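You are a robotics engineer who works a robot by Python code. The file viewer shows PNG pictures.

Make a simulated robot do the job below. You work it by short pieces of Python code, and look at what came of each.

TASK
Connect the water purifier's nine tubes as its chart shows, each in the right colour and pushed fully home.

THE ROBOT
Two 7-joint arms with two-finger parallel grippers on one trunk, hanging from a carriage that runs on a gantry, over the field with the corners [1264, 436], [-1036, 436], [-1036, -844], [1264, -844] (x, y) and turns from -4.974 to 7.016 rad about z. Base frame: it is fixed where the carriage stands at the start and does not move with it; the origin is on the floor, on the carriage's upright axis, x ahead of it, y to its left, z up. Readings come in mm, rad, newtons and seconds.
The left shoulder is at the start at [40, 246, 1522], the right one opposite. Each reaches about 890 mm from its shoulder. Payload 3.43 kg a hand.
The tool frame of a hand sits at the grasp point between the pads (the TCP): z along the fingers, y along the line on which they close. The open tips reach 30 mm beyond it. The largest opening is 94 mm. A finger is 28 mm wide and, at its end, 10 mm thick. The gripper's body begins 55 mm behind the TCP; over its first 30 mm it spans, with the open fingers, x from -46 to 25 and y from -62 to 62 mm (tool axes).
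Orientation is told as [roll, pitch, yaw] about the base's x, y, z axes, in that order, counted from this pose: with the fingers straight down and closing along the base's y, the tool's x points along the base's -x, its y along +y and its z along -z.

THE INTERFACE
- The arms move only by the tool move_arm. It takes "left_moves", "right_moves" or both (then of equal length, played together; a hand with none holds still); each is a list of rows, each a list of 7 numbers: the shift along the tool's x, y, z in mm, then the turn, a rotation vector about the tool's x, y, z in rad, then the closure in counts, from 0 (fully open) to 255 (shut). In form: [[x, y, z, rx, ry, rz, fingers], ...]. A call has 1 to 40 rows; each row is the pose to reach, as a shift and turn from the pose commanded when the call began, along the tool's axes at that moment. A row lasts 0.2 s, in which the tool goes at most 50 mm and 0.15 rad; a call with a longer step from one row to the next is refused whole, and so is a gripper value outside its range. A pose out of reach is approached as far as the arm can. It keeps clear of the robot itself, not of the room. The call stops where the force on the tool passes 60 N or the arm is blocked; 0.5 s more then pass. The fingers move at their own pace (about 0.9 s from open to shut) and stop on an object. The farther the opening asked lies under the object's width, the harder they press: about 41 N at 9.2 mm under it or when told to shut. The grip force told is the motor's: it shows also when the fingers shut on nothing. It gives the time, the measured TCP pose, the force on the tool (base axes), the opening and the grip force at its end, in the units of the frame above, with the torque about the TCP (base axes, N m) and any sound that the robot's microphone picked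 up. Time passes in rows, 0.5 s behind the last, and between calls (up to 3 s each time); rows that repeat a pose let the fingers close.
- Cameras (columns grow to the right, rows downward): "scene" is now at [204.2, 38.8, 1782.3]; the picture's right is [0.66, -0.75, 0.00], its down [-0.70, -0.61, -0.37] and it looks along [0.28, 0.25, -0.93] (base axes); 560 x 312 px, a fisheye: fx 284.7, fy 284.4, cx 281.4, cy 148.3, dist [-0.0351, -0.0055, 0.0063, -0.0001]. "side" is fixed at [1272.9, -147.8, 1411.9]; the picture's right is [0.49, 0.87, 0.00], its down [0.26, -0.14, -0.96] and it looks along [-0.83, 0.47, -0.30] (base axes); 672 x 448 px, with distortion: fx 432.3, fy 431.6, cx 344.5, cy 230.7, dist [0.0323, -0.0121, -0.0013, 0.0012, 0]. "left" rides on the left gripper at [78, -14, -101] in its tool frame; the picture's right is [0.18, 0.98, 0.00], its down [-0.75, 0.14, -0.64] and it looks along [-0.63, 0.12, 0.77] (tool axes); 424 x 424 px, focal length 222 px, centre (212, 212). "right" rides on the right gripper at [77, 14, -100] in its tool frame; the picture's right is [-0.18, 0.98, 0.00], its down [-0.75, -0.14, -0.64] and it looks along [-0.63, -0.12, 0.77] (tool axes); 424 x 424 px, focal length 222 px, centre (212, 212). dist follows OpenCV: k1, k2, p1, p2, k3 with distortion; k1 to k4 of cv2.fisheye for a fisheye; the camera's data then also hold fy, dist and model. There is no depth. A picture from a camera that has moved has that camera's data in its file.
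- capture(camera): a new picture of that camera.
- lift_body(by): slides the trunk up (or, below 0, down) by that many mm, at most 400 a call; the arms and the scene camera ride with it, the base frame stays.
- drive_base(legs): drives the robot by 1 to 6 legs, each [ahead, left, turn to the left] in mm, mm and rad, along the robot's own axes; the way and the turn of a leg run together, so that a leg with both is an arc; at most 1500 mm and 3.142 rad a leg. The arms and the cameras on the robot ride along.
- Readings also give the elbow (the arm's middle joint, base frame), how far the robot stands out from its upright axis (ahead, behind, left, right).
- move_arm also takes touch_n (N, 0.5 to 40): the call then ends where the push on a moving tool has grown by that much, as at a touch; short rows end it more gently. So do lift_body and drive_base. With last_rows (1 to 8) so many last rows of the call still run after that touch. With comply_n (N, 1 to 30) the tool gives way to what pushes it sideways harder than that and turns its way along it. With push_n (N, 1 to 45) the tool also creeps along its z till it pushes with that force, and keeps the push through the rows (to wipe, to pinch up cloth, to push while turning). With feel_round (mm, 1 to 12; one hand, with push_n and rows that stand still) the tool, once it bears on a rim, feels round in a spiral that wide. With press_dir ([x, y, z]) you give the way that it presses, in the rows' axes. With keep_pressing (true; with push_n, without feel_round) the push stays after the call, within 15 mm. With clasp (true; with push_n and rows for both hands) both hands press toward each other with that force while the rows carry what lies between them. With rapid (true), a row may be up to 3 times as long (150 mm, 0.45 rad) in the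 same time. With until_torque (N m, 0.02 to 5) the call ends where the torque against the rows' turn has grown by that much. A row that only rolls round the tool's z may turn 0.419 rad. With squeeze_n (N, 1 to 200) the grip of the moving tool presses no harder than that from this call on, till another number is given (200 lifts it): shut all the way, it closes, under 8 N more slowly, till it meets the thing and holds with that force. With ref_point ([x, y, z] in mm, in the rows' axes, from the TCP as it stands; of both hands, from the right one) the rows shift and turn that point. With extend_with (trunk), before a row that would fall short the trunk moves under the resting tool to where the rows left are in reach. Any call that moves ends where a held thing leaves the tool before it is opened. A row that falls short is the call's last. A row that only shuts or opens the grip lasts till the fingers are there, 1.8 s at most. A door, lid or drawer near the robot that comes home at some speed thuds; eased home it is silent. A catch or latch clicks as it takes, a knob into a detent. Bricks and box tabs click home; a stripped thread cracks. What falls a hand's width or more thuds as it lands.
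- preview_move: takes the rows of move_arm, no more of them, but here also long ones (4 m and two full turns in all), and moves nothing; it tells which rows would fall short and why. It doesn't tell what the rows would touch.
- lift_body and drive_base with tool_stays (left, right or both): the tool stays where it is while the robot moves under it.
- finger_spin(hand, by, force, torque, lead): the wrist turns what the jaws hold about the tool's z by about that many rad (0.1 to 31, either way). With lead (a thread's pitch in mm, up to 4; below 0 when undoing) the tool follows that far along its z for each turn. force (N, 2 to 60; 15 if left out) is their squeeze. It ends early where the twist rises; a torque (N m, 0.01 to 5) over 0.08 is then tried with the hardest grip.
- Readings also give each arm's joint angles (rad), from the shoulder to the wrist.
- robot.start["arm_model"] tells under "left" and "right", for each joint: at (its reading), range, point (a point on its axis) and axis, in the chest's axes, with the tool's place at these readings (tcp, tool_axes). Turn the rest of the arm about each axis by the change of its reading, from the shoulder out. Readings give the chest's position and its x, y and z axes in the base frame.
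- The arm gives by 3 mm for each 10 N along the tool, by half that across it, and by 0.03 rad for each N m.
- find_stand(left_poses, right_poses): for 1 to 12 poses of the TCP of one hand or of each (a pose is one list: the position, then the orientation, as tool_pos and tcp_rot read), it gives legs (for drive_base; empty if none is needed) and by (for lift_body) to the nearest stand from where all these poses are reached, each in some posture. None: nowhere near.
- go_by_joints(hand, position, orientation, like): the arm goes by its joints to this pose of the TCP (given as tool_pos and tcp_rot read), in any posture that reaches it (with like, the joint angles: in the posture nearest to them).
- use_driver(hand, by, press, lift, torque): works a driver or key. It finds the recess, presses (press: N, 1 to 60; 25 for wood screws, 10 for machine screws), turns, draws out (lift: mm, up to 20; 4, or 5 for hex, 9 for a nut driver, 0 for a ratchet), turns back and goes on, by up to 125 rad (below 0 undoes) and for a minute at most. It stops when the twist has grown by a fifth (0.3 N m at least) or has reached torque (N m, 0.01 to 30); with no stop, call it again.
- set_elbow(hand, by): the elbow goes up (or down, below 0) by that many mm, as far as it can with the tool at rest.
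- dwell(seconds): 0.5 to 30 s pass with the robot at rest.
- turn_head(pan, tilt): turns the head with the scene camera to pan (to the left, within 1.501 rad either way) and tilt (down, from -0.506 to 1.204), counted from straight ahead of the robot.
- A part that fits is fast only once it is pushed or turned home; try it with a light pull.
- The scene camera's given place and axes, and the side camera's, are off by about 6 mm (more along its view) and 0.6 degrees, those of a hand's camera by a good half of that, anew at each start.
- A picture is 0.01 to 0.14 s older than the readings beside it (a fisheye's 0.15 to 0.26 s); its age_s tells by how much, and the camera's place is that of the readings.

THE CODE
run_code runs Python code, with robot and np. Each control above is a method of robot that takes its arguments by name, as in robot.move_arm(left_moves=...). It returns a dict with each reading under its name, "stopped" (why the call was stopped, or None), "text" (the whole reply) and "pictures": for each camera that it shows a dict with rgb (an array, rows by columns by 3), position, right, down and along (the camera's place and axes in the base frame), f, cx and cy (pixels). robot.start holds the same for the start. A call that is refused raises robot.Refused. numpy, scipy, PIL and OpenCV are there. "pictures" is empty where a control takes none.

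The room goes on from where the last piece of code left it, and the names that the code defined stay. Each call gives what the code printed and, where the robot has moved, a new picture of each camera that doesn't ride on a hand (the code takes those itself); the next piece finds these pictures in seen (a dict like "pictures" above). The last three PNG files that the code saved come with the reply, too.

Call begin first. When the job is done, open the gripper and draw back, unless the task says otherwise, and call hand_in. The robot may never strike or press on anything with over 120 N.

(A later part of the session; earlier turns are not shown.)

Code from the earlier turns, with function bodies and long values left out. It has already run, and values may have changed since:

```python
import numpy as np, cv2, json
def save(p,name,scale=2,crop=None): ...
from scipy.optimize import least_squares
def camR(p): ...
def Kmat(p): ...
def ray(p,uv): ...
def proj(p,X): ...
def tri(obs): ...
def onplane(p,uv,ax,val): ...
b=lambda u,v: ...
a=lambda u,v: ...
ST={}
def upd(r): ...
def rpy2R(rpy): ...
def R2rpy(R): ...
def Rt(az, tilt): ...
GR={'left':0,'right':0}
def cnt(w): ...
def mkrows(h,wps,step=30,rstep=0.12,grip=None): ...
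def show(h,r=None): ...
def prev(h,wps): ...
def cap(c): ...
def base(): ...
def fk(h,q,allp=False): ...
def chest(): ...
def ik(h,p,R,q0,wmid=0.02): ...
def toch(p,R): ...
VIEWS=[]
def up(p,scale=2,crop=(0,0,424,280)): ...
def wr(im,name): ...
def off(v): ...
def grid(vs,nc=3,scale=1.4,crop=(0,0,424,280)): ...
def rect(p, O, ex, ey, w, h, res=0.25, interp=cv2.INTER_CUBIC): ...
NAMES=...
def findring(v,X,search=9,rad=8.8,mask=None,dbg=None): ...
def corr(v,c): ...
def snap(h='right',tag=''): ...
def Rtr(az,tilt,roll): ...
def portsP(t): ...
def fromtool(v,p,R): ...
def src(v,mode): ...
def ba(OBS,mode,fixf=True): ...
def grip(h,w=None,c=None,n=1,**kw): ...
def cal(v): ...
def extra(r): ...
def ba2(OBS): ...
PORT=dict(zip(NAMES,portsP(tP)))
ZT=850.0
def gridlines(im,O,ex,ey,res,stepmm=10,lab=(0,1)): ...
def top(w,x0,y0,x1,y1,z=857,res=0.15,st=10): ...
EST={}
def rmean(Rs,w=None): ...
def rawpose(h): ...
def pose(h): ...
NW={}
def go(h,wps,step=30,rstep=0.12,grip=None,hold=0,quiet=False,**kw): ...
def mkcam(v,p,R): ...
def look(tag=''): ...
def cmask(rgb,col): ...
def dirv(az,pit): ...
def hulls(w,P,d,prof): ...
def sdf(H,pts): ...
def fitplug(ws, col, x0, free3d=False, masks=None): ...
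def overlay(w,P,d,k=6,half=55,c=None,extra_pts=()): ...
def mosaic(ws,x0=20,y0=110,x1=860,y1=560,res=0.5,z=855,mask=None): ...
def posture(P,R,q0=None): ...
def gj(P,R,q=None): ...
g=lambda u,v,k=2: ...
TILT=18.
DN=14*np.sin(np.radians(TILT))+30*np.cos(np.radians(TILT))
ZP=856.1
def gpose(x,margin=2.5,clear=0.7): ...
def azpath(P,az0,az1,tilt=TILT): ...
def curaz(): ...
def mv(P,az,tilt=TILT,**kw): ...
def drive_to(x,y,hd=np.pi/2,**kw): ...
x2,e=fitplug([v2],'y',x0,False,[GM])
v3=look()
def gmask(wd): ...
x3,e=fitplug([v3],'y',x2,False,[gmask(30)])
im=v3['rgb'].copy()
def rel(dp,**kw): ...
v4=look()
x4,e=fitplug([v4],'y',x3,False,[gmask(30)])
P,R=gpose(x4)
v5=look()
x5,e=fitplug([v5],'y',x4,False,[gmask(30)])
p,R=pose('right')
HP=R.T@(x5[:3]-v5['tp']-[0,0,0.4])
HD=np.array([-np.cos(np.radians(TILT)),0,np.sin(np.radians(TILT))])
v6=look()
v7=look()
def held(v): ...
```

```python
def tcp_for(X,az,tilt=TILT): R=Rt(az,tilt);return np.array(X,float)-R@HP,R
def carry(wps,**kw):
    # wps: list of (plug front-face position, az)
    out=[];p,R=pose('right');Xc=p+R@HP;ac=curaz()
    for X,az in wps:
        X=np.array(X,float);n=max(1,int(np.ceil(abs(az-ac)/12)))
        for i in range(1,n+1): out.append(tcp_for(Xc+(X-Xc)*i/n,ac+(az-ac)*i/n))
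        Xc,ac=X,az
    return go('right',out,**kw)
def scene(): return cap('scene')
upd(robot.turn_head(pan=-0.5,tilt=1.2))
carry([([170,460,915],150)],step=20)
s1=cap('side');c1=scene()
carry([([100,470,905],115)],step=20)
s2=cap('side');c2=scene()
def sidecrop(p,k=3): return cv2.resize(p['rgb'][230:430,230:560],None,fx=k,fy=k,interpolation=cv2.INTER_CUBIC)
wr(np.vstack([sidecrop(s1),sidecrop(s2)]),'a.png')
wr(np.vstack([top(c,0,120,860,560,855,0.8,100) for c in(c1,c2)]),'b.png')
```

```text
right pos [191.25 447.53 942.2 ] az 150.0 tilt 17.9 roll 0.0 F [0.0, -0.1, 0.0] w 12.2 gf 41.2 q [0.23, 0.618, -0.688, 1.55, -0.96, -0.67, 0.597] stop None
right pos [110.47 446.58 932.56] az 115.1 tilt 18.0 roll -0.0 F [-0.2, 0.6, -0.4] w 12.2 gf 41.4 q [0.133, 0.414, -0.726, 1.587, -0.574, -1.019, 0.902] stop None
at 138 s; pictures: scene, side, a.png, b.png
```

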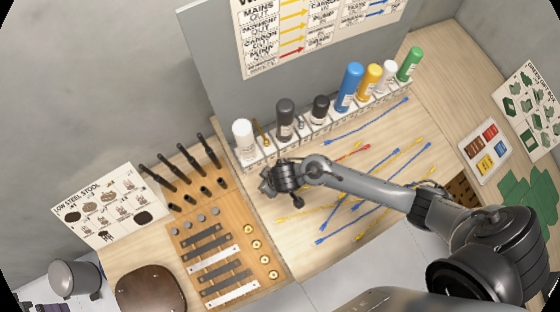

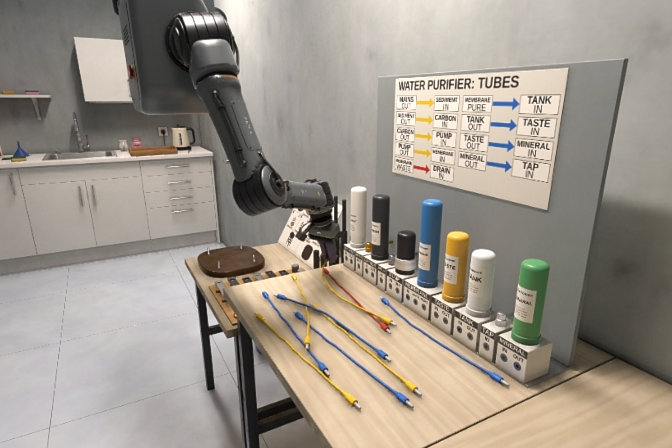

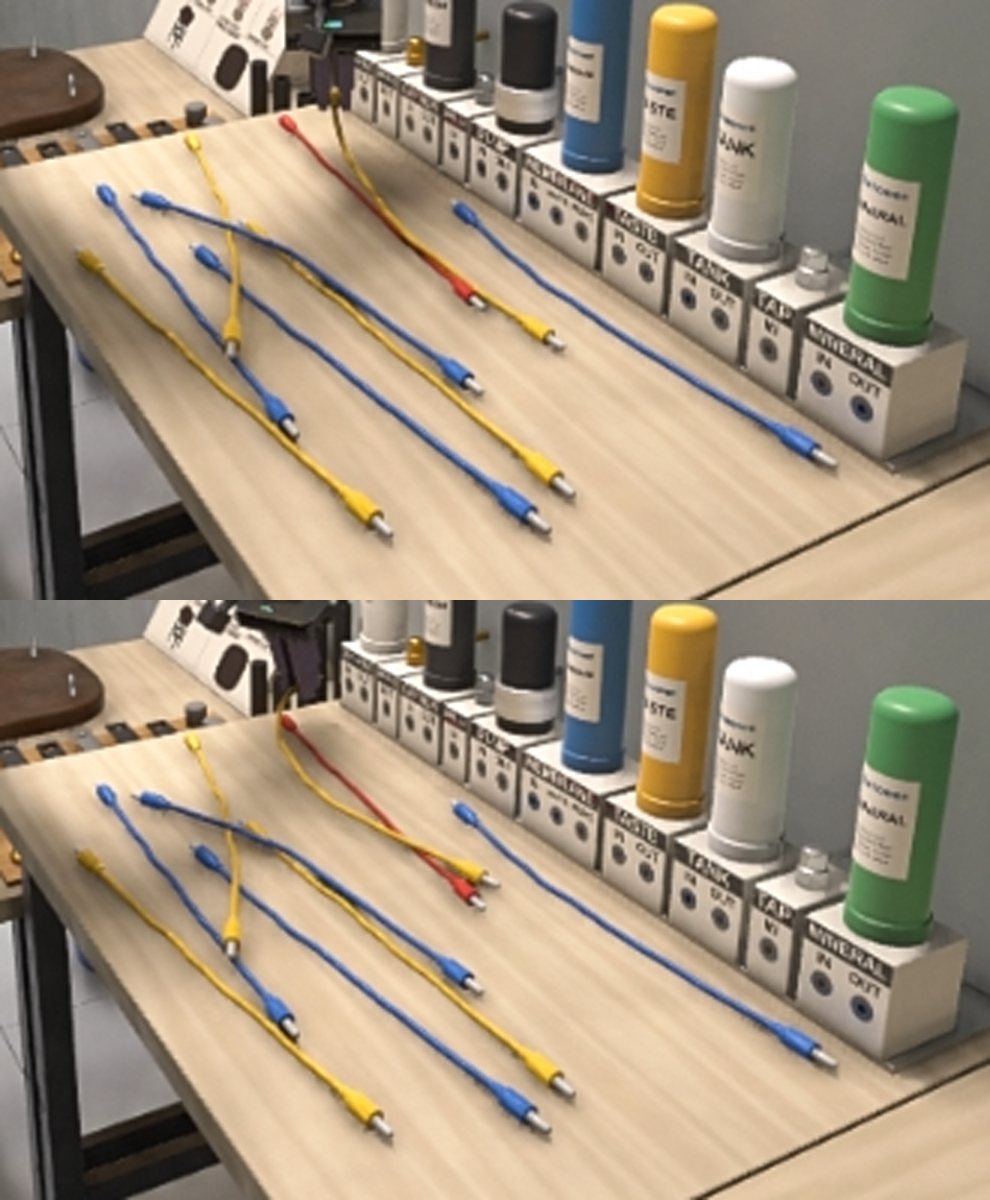

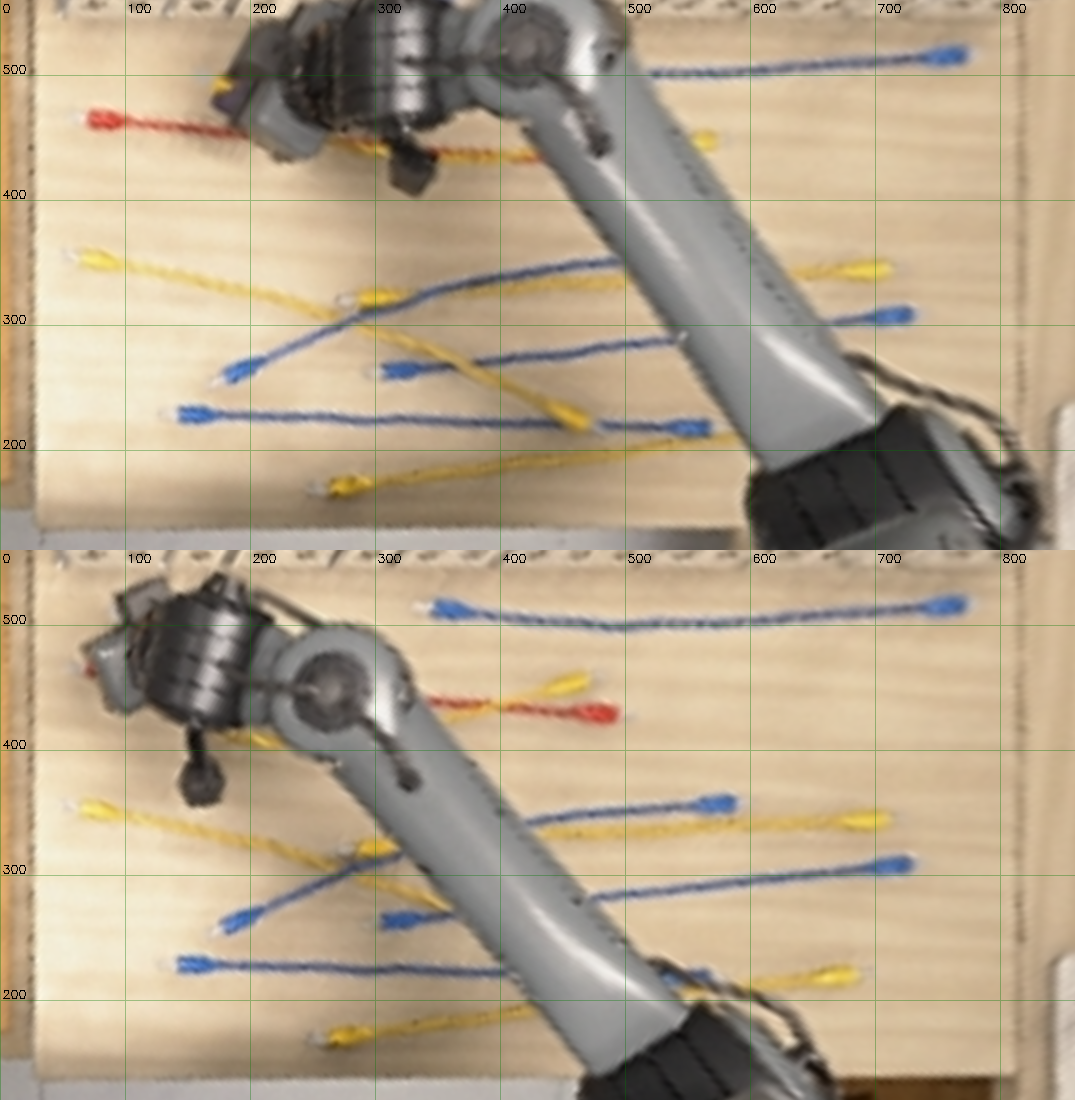

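```python
def refine(v,apply=True,verbose=True):
    m=gmask(v['w']);obs=[]
    col=np.maximum.reduce([cmask(v['rgb'],c) for c in 'ybr'])
    for n in NAMES:
        if n in USED or abs(PORT[n][0]-v['tp'][0])>150: continue
        f=findring(v,PORT[n],search=4,rad=8.6,mask=m)
        if f: obs.append((n,f[0],f[1]-PORT[n]))
    def f(t):
        w=dict(v);w['position']=v['position']+t
        return np.r_[np.concatenate([(proj(w,PORT[n])[0]-uv)/.3 for n,uv,_ in obs]) if obs else [],t/0.8]
    t=least_squares(f,np.zeros(3)).x
    if verbose: print('rings',[(n,d[[0,2]].round(1).tolist()) for n,_,d in obs],'shift',t)
    w=mkcam(v,v['tp']+t,v['tR'])
    if apply: EST['right']=(w['tp'],w['tR']);NW['right']=6
    return w,len(obs)
USED=set()
def circ(X,r): return X+np.array([[np.cos(t)*r,0,np.sin(t)*r] for t in np.linspace(0,2*np.pi,24)])
def portview(v,name,plug=True,k=6,half=70):
    P,d=held(v) if plug else (PORT[name],np.array([0,1.,0]))
    return overlay(v,P,d,k,half,c=proj(v,PORT[name]+[0,-8,0])[0],extra_pts=[circ(PORT[n],8.8) for n in NAMES if abs(PORT[n][0]-PORT[name][0])<90])
name='SED_IN'
carry([(PORT[name]+[0,-40,5],90),(PORT[name]+[0,-22.5,0],90)],step=12,hold=1)
v,n=refine(look());print(held(v)[0]-PORT[name],held(v)[1])
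wr(portview(v,name),'a.png');wr(up(v,2),'b.png')
```

```text
right pos [ 80.52 479.05 913.24] az 90.0 tilt 18.0 roll -0.0 F [0.1, -0.3, -0.2] w 12.2 gf 40.5 q [0.199, 0.26, -0.815, 1.405, -0.22, -1.129, 1.04] stop None
rings [('MAINS', [-0.0, -0.4]), ('CAR_IN', [-0.0, -0.4])] shift [0.08 0.09 0.31]
[  0.04 -22.81   0.23] [ 0.  1. -0.]
at 143 s; pictures: scene, side, a.png, b.png
```

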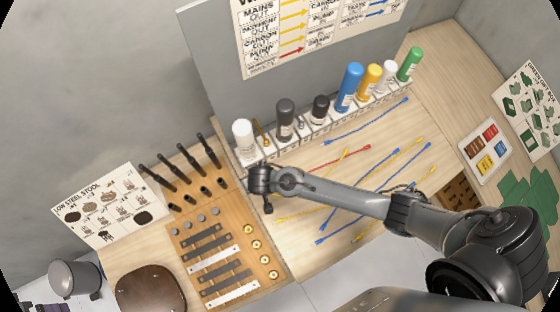

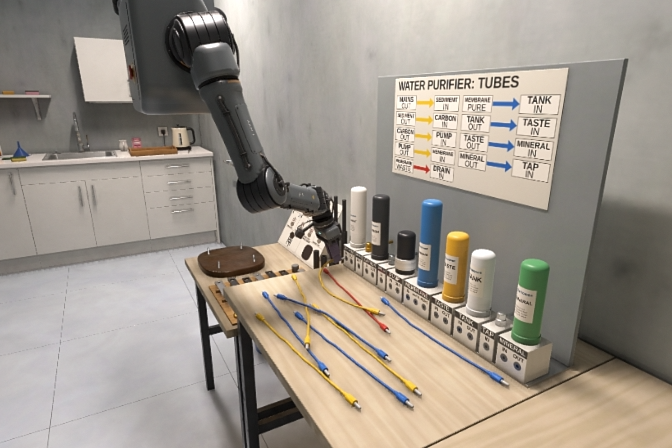

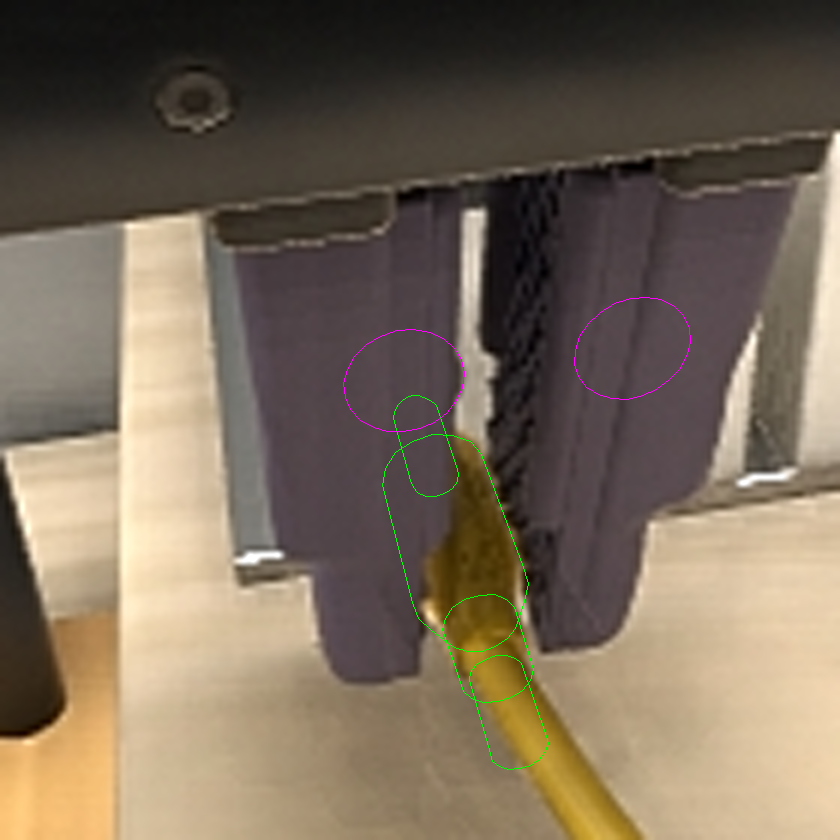

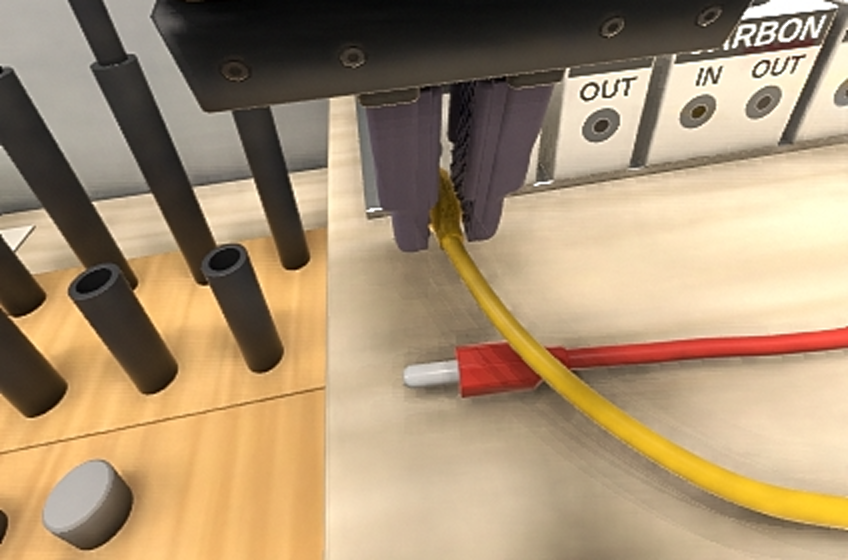

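```python
def hpos(raw=True):
    p,R=rawpose('right') if raw else pose('right');return p+R@HP
def step_y(dy,dx=0,dz=0,n=1,hold=2,**kw):
    R=pose('right')[1];d=R.T@np.array([dx,dy,dz],float)
    rows=[[*map(float,d*(i+1)/n),0,0,0,GR['right']] for i in range(n)];rows+=[rows[-1]]*hold
    r=upd(robot.move_arm(right_moves=rows,**kw));EST['right']=rawpose('right');NW['right']=1
    print('rel',hpos()-PORT[name],'F',ST['right_ft_force'],'T',ST['right_wrist_torque'],'w',ST['right_width']);extra(r);return r
go('right',tcp_for(PORT[name]+[0,-19.5,0],90),quiet=True)
cmd=-19.5
for i in range(12):
    step_y(2);cmd+=2;print('   cmd',cmd)
    if abs(ST['right_ft_force'][1])>10: break
v=look();wr(portview(v,name),'a.png')
```

```text
rel [ -0.18 -17.98  -1.43] F [-0.8, -0.7, 0.1] T [-0.01, 0.01, 0.01] w 12.2
   cmd -17.5
rel [ -0.48 -14.73  -0.48] F [0.1, -0.9, -0.8] T [-0.03, 0.03, 0.01] w 12.2
   cmd -15.5
rel [  0.16 -14.89  -0.83] F [0.2, -1.6, -1.9] T [-0.09, 0.01, 0.01] w 12.1
   cmd -13.5
rel [  0.46 -13.02  -1.55] F [0.2, -2.4, -2.5] T [-0.15, -0.02, 0.02] w 12.1
   cmd -11.5
rel [  0.51 -11.6   -1.33] F [0.3, -3.7, -0.9] T [-0.16, -0.05, -0.01] w 12.1
   cmd -9.5
rel [-0.68 -8.27 -1.6 ] F [0.0, -2.7, -1.6] T [-0.17, -0.02, 0.0] w 12.1
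   cmd -7.5
rel [ 0.78 -7.54 -1.28] F [0.4, -3.9, -2.0] T [-0.16, -0.02, -0.01] w 12.1
   cmd -5.5
rel [ 0.73 -7.04 -1.28] F [0.6, -6.4, 0.0] T [-0.15, -0.04, 0.0] w 12.1
   cmd -3.5
rel [ 0.93 -6.42 -1.65] F [0.4, -6.9, 0.1] T [-0.22, 0.01, -0.01] w 12.1
   cmd -1.5
rel [-0.37 -4.8  -1.03] F [1.4, -10.0, 1.8] T [-0.2, -0.01, -0.05] w 12.1
   cmd 0.5
rel [ 0.03 -3.   -0.83] F [1.6, -8.7, 2.3] T [-0.17, -0.03, -0.01] w 12.1
   cmd 2.5
rel [-0.07 -0.9  -1.73] F [0.6, -8.6, 2.6] T [-0.16, -0.04, -0.01] w 12.1
  >> heard: snap
   cmd 4.5
at 153 s; pictures: scene, side, a.png
```

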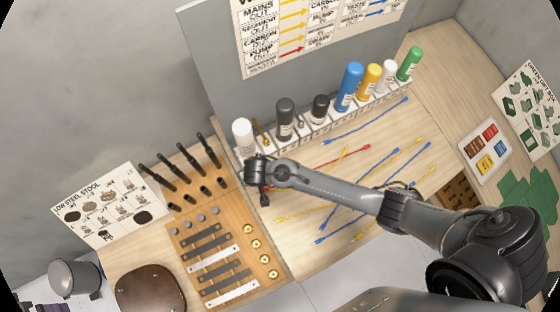

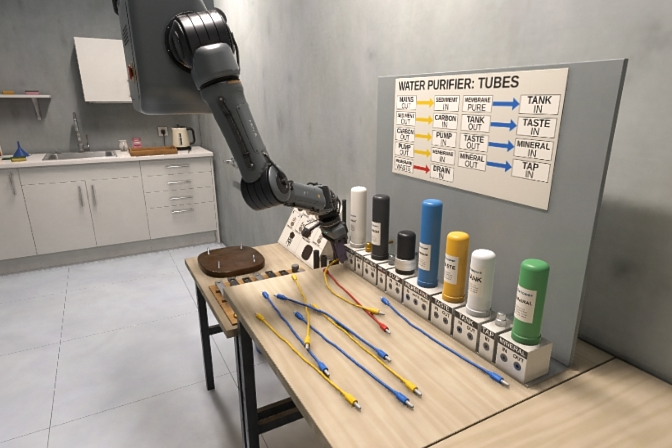

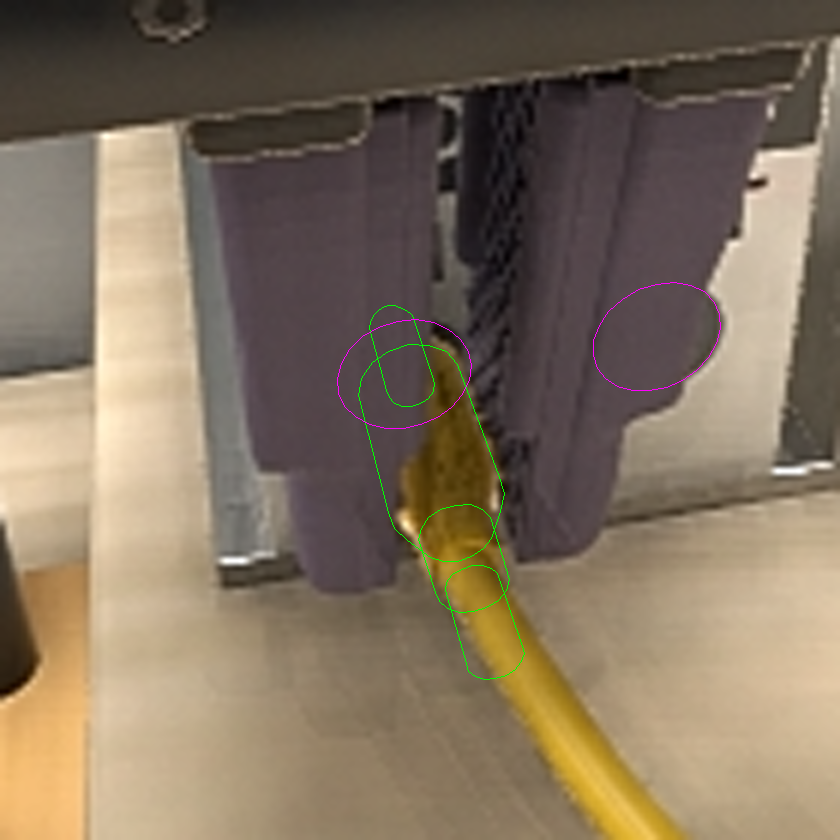

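```python
for i in range(4):
    step_y(2);cmd+=2;print('   cmd',cmd)
    if abs(ST['right_ft_force'][1])>16: break
v=look();im1=portview(v,name)
for i in range(10):
    step_y(-2);cmd-=2;print('   cmd',cmd)
    if ST['right_ft_force'][1]>3: break
v=look();wr(np.hstack([im1,portview(v,name)]),'a.png')
```

```text
rel [-0.06 -0.62 -1.65] F [0.8, -13.3, 4.4] T [-0.16, -0.02, -0.03] w 12.1
   cmd 6.5
rel [-0.09 -0.58 -1.7 ] F [1.4, -16.8, 5.6] T [-0.18, -0.02, -0.09] w 12.1
   cmd 8.5
rel [-0.09 -0.58 -1.7 ] F [0.9, -14.3, 3.7] T [-0.22, -0.03, -0.07] w 12.1
   cmd 6.5
rel [-0.17 -0.6  -1.73] F [1.2, -10.0, 0.7] T [-0.18, -0.06, -0.04] w 12.1
   cmd 4.5
rel [-0.07 -0.64 -1.78] F [0.6, -6.7, 0.7] T [-0.12, -0.02, 0.01] w 12.1
   cmd 2.5
rel [-0.14 -0.59 -1.73] F [0.6, -2.7, -1.9] T [-0.18, -0.05, 0.02] w 12.1
   cmd 0.5
rel [-0.14 -0.58 -1.73] F [1.4, 1.7, -4.4] T [-0.09, -0.01, -0.04] w 12.1
   cmd -1.5
rel [-0.16 -0.6  -1.75] F [0.7, 3.8, -5.2] T [-0.09, -0.03, 0.01] w 12.1
   cmd -3.5
at 159 s; pictures: scene, side, a.png
```

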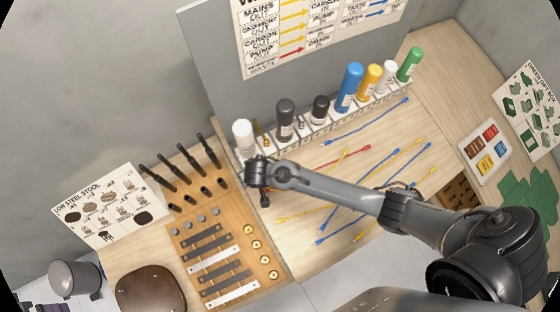

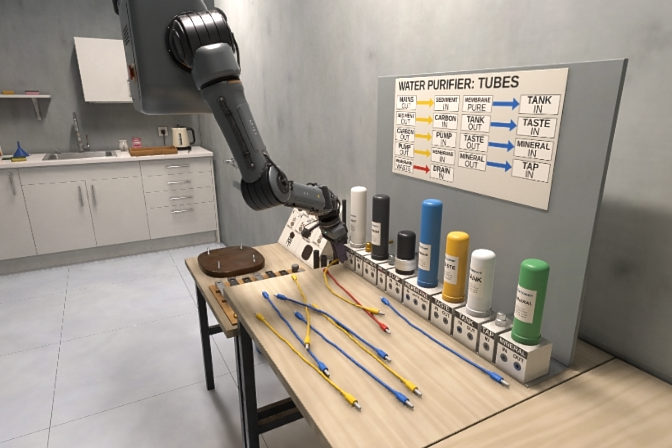

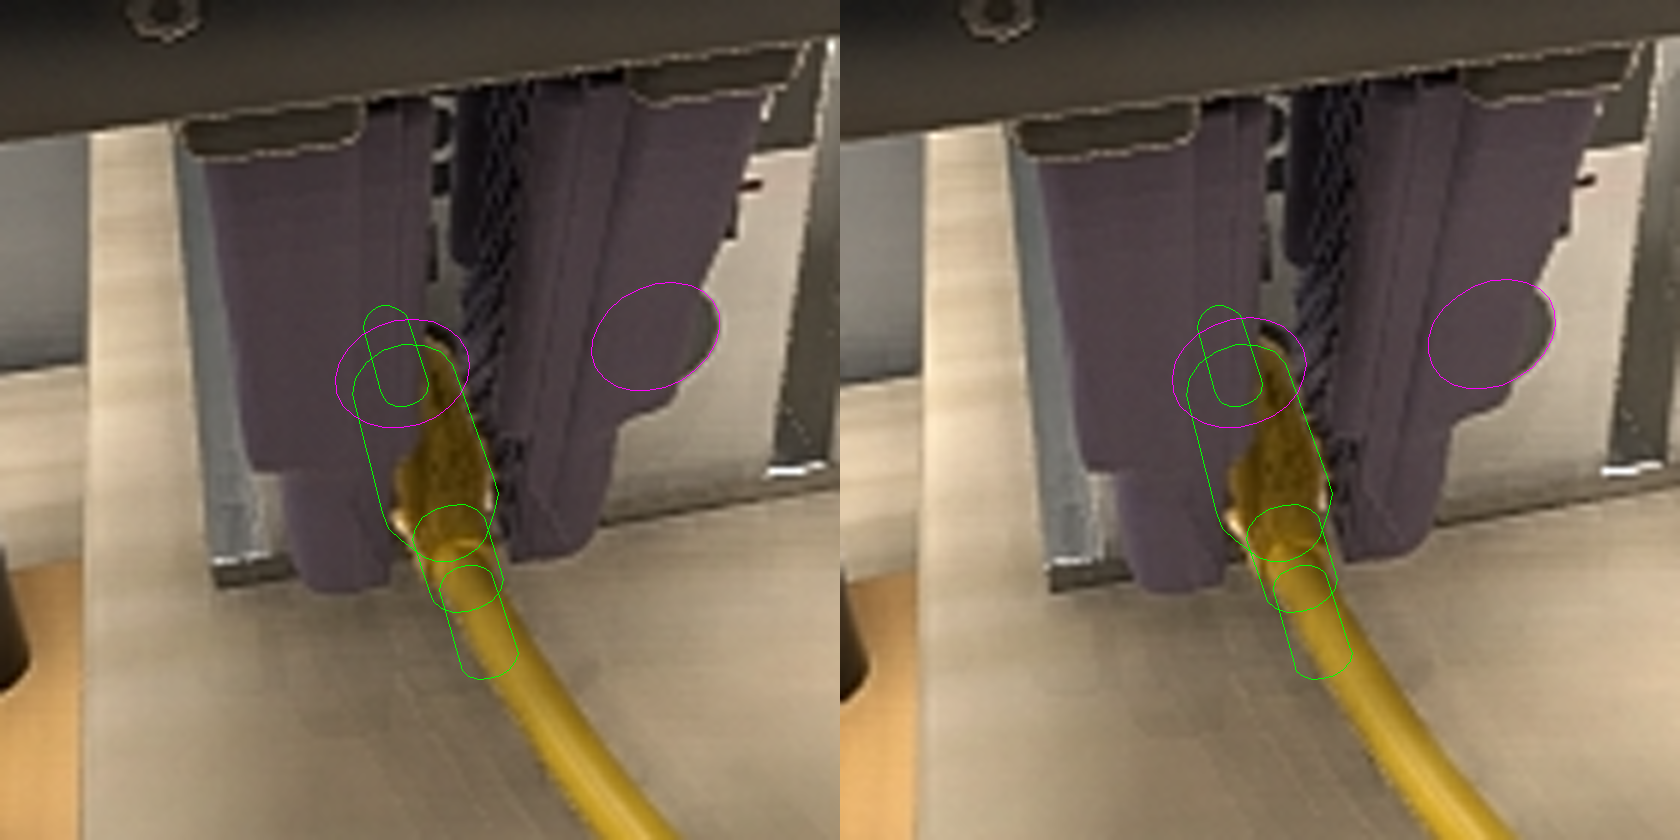

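```python
step_y(3,dz=-0.8)
grip('right',22)
USED.add(name)
p,R=pose('right')
go('right',[(p+[0,-4,12],R),(p+[0,-25,50],R)],step=10)
mv([150,450,960],125)
v=look();wr(np.hstack([portview(v,name,False,5,60),up(v,600/280)]),'a.png')
mv([330,400,990],40)
va=look();wr(top(va,300,330,600,530,856,0.25,20),'b.png')
```

```text
rel [-0.02 -0.6  -1.75] F [0.4, -0.2, -1.4] T [0.0, -0.03, 0.01] w 12.1
width 22.1 gf 0.0
right pos [ 80.28 476.6  962.4 ] az 89.9 tilt 18.1 roll 0.0 F [0.1, -0.3, -0.9] w 22.1 gf 0.0 q [0.148, 0.264, -0.723, 1.578, -0.284, -1.265, 1.028] stop None
right pos [149.64 449.76 960.48] az 125.1 tilt 18.0 roll 0.1 F [0.3, -1.2, 0.2] w 22.1 gf 0.0 q [0.065, 0.422, -0.487, 1.658, -0.85, -0.997, 0.791] stop None
right pos [330.   400.44 989.68] az 40.0 tilt 18.0 roll -0.1 F [-1.0, -0.6, 0.2] w 22.1 gf 0.0 q [-0.3, 0.38, -0.101, 1.908, -0.286, -1.403, 1.396] stop None
at 168 s; pictures: scene, side, a.png, b.png
```

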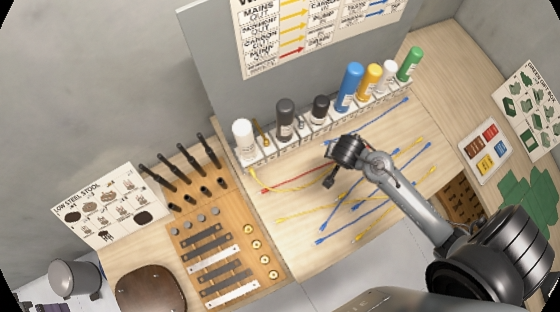

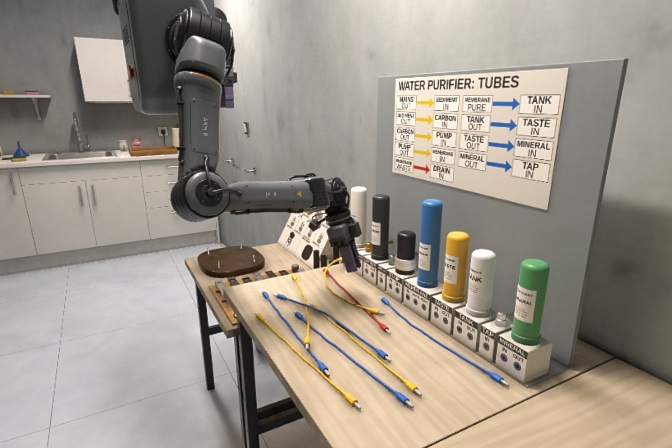

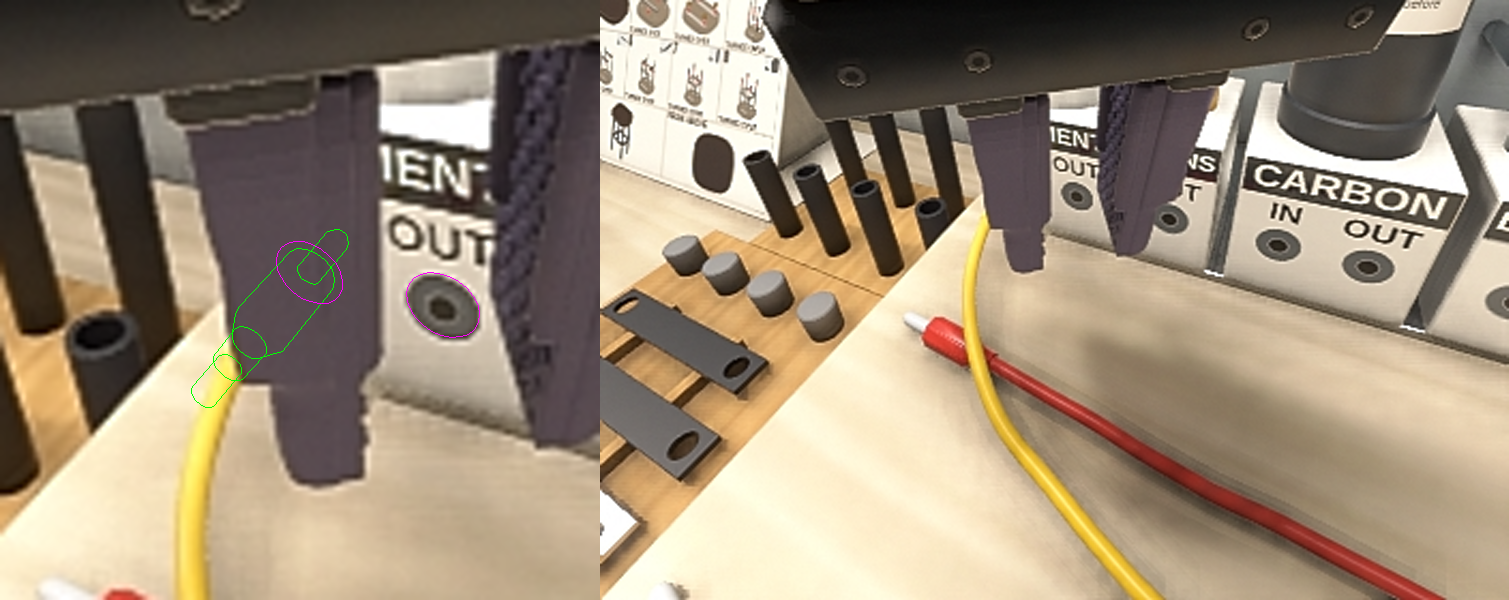

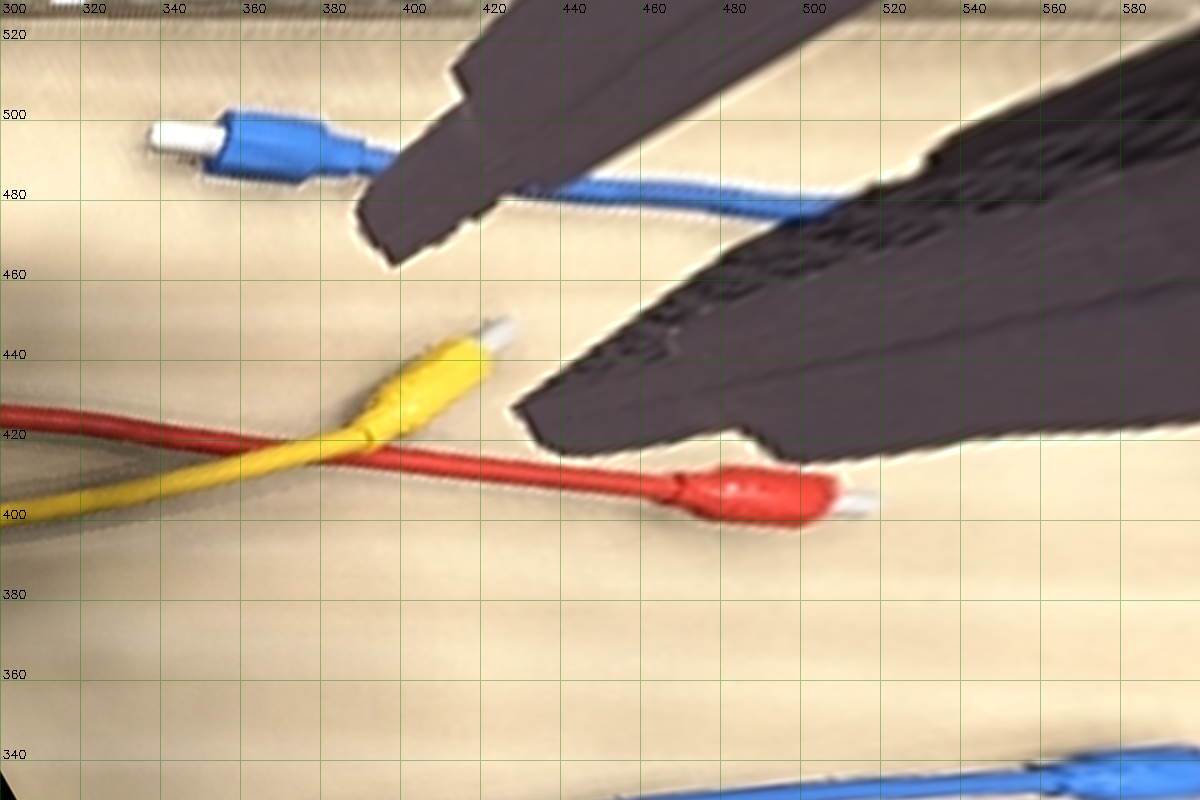

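```python
def corner_tcp(xy,az,tilt,clear=1.2):
    # TCP that puts the fingers' lowest (rear) corner at xy, clear above the table
    R=Rt(az,tilt);return np.array([xy[0],xy[1],ZT+clear])-R@np.array([14,0,30.]),R
grip('right',2)
P,R=corner_tcp((458,430),90,18)
mv(P+[0,0,40],90)
v=look();wr(top(v,350,370,560,520,854,0.25,20),'a.png')
go('right',(P,R),step=6,touch_n=3)
if ST['stopped'] is None:
    rel([0,-55,0],step=5,touch_n=5)
rel([0,8,50],step=15)
grip('right',34)
mv([350,400,960],30)
va=look();wr(top(va,300,330,600,530,856,0.25,20),'b.png')
```

```text
width 2.1 gf 0.0
right pos [458.36 433.87 923.71] az 90.0 tilt 18.0 roll 0.0 F [-0.4, -0.7, -0.1] w 2.1 gf 0.1 q [-0.176, 0.602, 0.066, 1.431, -0.784, -0.721, 0.827] stop None
right pos [458.4  434.11 884.31] az 89.9 tilt 18.0 roll -0.0 F [-0.1, 0.0, -0.2] w 2.1 gf 0.1 q [-0.133, 0.576, -0.005, 1.297, -0.667, -0.658, 0.726] stop None
right pos [458.4  379.14 884.91] az 89.9 tilt 17.9 roll -0.0 F [-0.5, 0.6, 0.3] w 1.7 gf 0.0 q [-0.316, 0.597, 0.045, 1.436, -0.635, -0.628, 0.75] stop None
right pos [458.92 386.77 934.11] az 89.9 tilt 17.9 roll -0.1 F [0.1, -0.3, 0.3] w 1.9 gf 0.0 q [-0.349, 0.628, 0.133, 1.583, -0.785, -0.703, 0.88] stop None
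width 33.9 gf 0.1
right pos [350.16 399.8  960.32] az 30.0 tilt 17.9 roll 0.2 F [-0.6, 0.5, 0.3] w 33.9 gf 0.1 q [-0.281, 0.377, -0.12, 1.805, -0.14, -1.368, 1.431] stop None
at 180 s; pictures: scene, side, a.png, b.png
```

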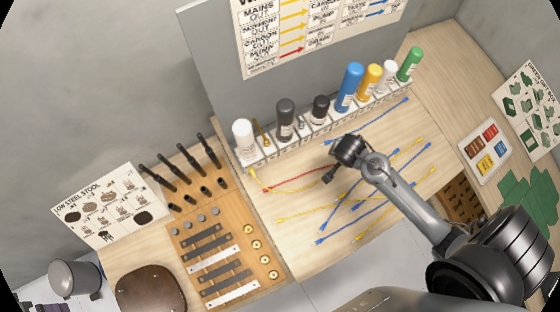

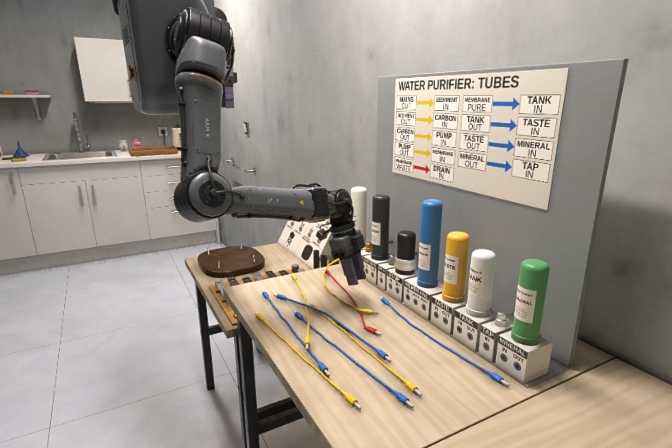

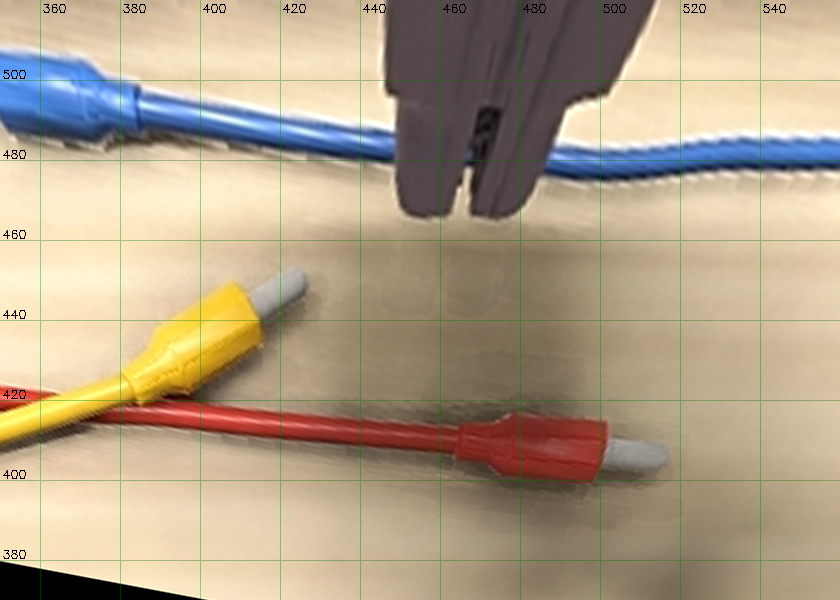

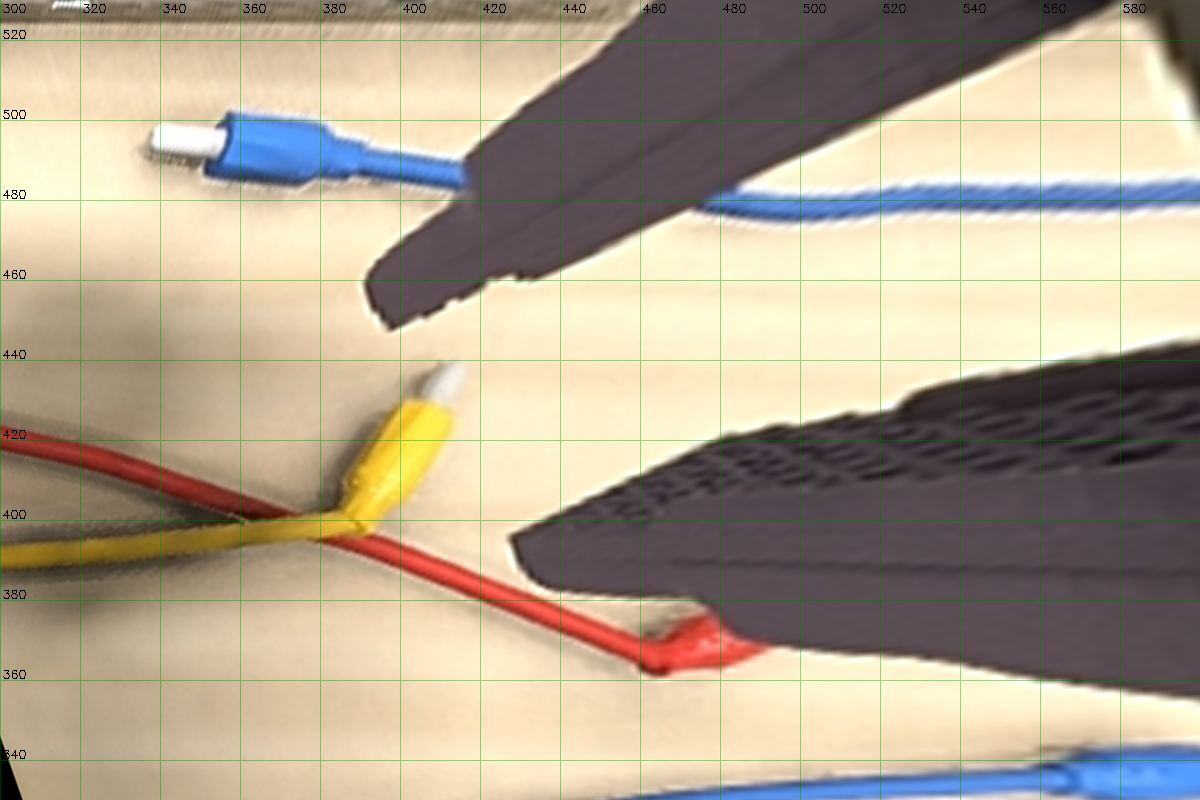

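```python
def footprint(im,O,res,x,wd,margin=2.5,tilt=TILT):
    d=dirv(x[3],0);n=np.array([-d[1],d[0],0]);P=np.array(x[:3]);L=28*np.cos(np.radians(tilt))
    for sg in(-1,1):
        Q=np.array([P-d*s_+sg*n*t for s_,t in((margin,wd/2),(margin+L,wd/2),(margin+L,wd/2+10),(margin,wd/2+10))])
        cv2.polylines(im,[np.c_[(Q[:,0]-O[0])/res,(O[1]-Q[:,1])/res].round().astype(np.int32)],True,(255,0,255),1)
    return im
def fpview(v,x,wd,margin=2.5,h=55,res=1/6.):
    c=np.array(x[:3])-15*dirv(x[3],0)
    im=top(v,c[0]-h,c[1]-h,c[0]+h,c[1]+h,854,res,20)[:660,:660]
    return footprint(np.ascontiguousarray(im),[c[0]-h,c[1]+h],res,x,wd,margin)
def survey(col,x0,side=1,wd=34,h1=45,daz=35):
    x0=np.array([x0[0],x0[1],ZP,x0[2],0.]) if len(x0)==3 else np.array(x0,float)
    if abs(ST['right_width']-wd)>3: grip('right',wd)
    az=x0[3]+side*daz;c=x0[:3]-15*dirv(x0[3],0)
    P=c+dirv(az,0)*5;P[2]=ZT+DN+h1
    mv(P,az,quiet=True);va=look()
    xa,e=fitplug([va],col,x0,False,[gmask(wd)])
    P,R=gpose(xa);mv(P+[0,0,28]+dirv(xa[3],0)*5,xa[3]);vb=look()
    ms=[gmask(wd)]*2
    x3,e3=fitplug([va,vb],col,xa,True,ms);x2,e2=fitplug([vb],col,xa,False,ms)
    print('view a',xa,'%.2f'%e,'\n3d    ',x3,'%.2f'%e3,'\nflat b',x2,'%.2f'%e2)
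    return x3,x2,va,vb
def svshow(x,va,vb,wd,margin=2.5):
    wr(np.hstack([overlay(v,x[:3],dirv(*x[3:])) for v in(va,vb)]+[fpview(vb,x,wd,margin)]),'a.png')
x3,x2,va,vb=survey('y',(406,426,57),1,daz=45)
svshow(x3,va,vb,18)
```

```text
right pos [389.32 411.13 911.57] az 46.2 tilt 18.0 roll -0.0 F [0.2, 0.0, -0.2] w 33.9 gf 0.1 q [-0.26, 0.389, -0.051, 1.609, -0.236, -1.11, 1.178] stop None
view a [403.49 425.46 856.1   46.24  -0.  ] 0.31 
3d     [403.11 424.14 857.8   50.45  -5.91] 0.31 
flat b [405.3  425.93 856.1   51.27   0.  ] 0.32
at 185 s; pictures: scene, side, a.png
```

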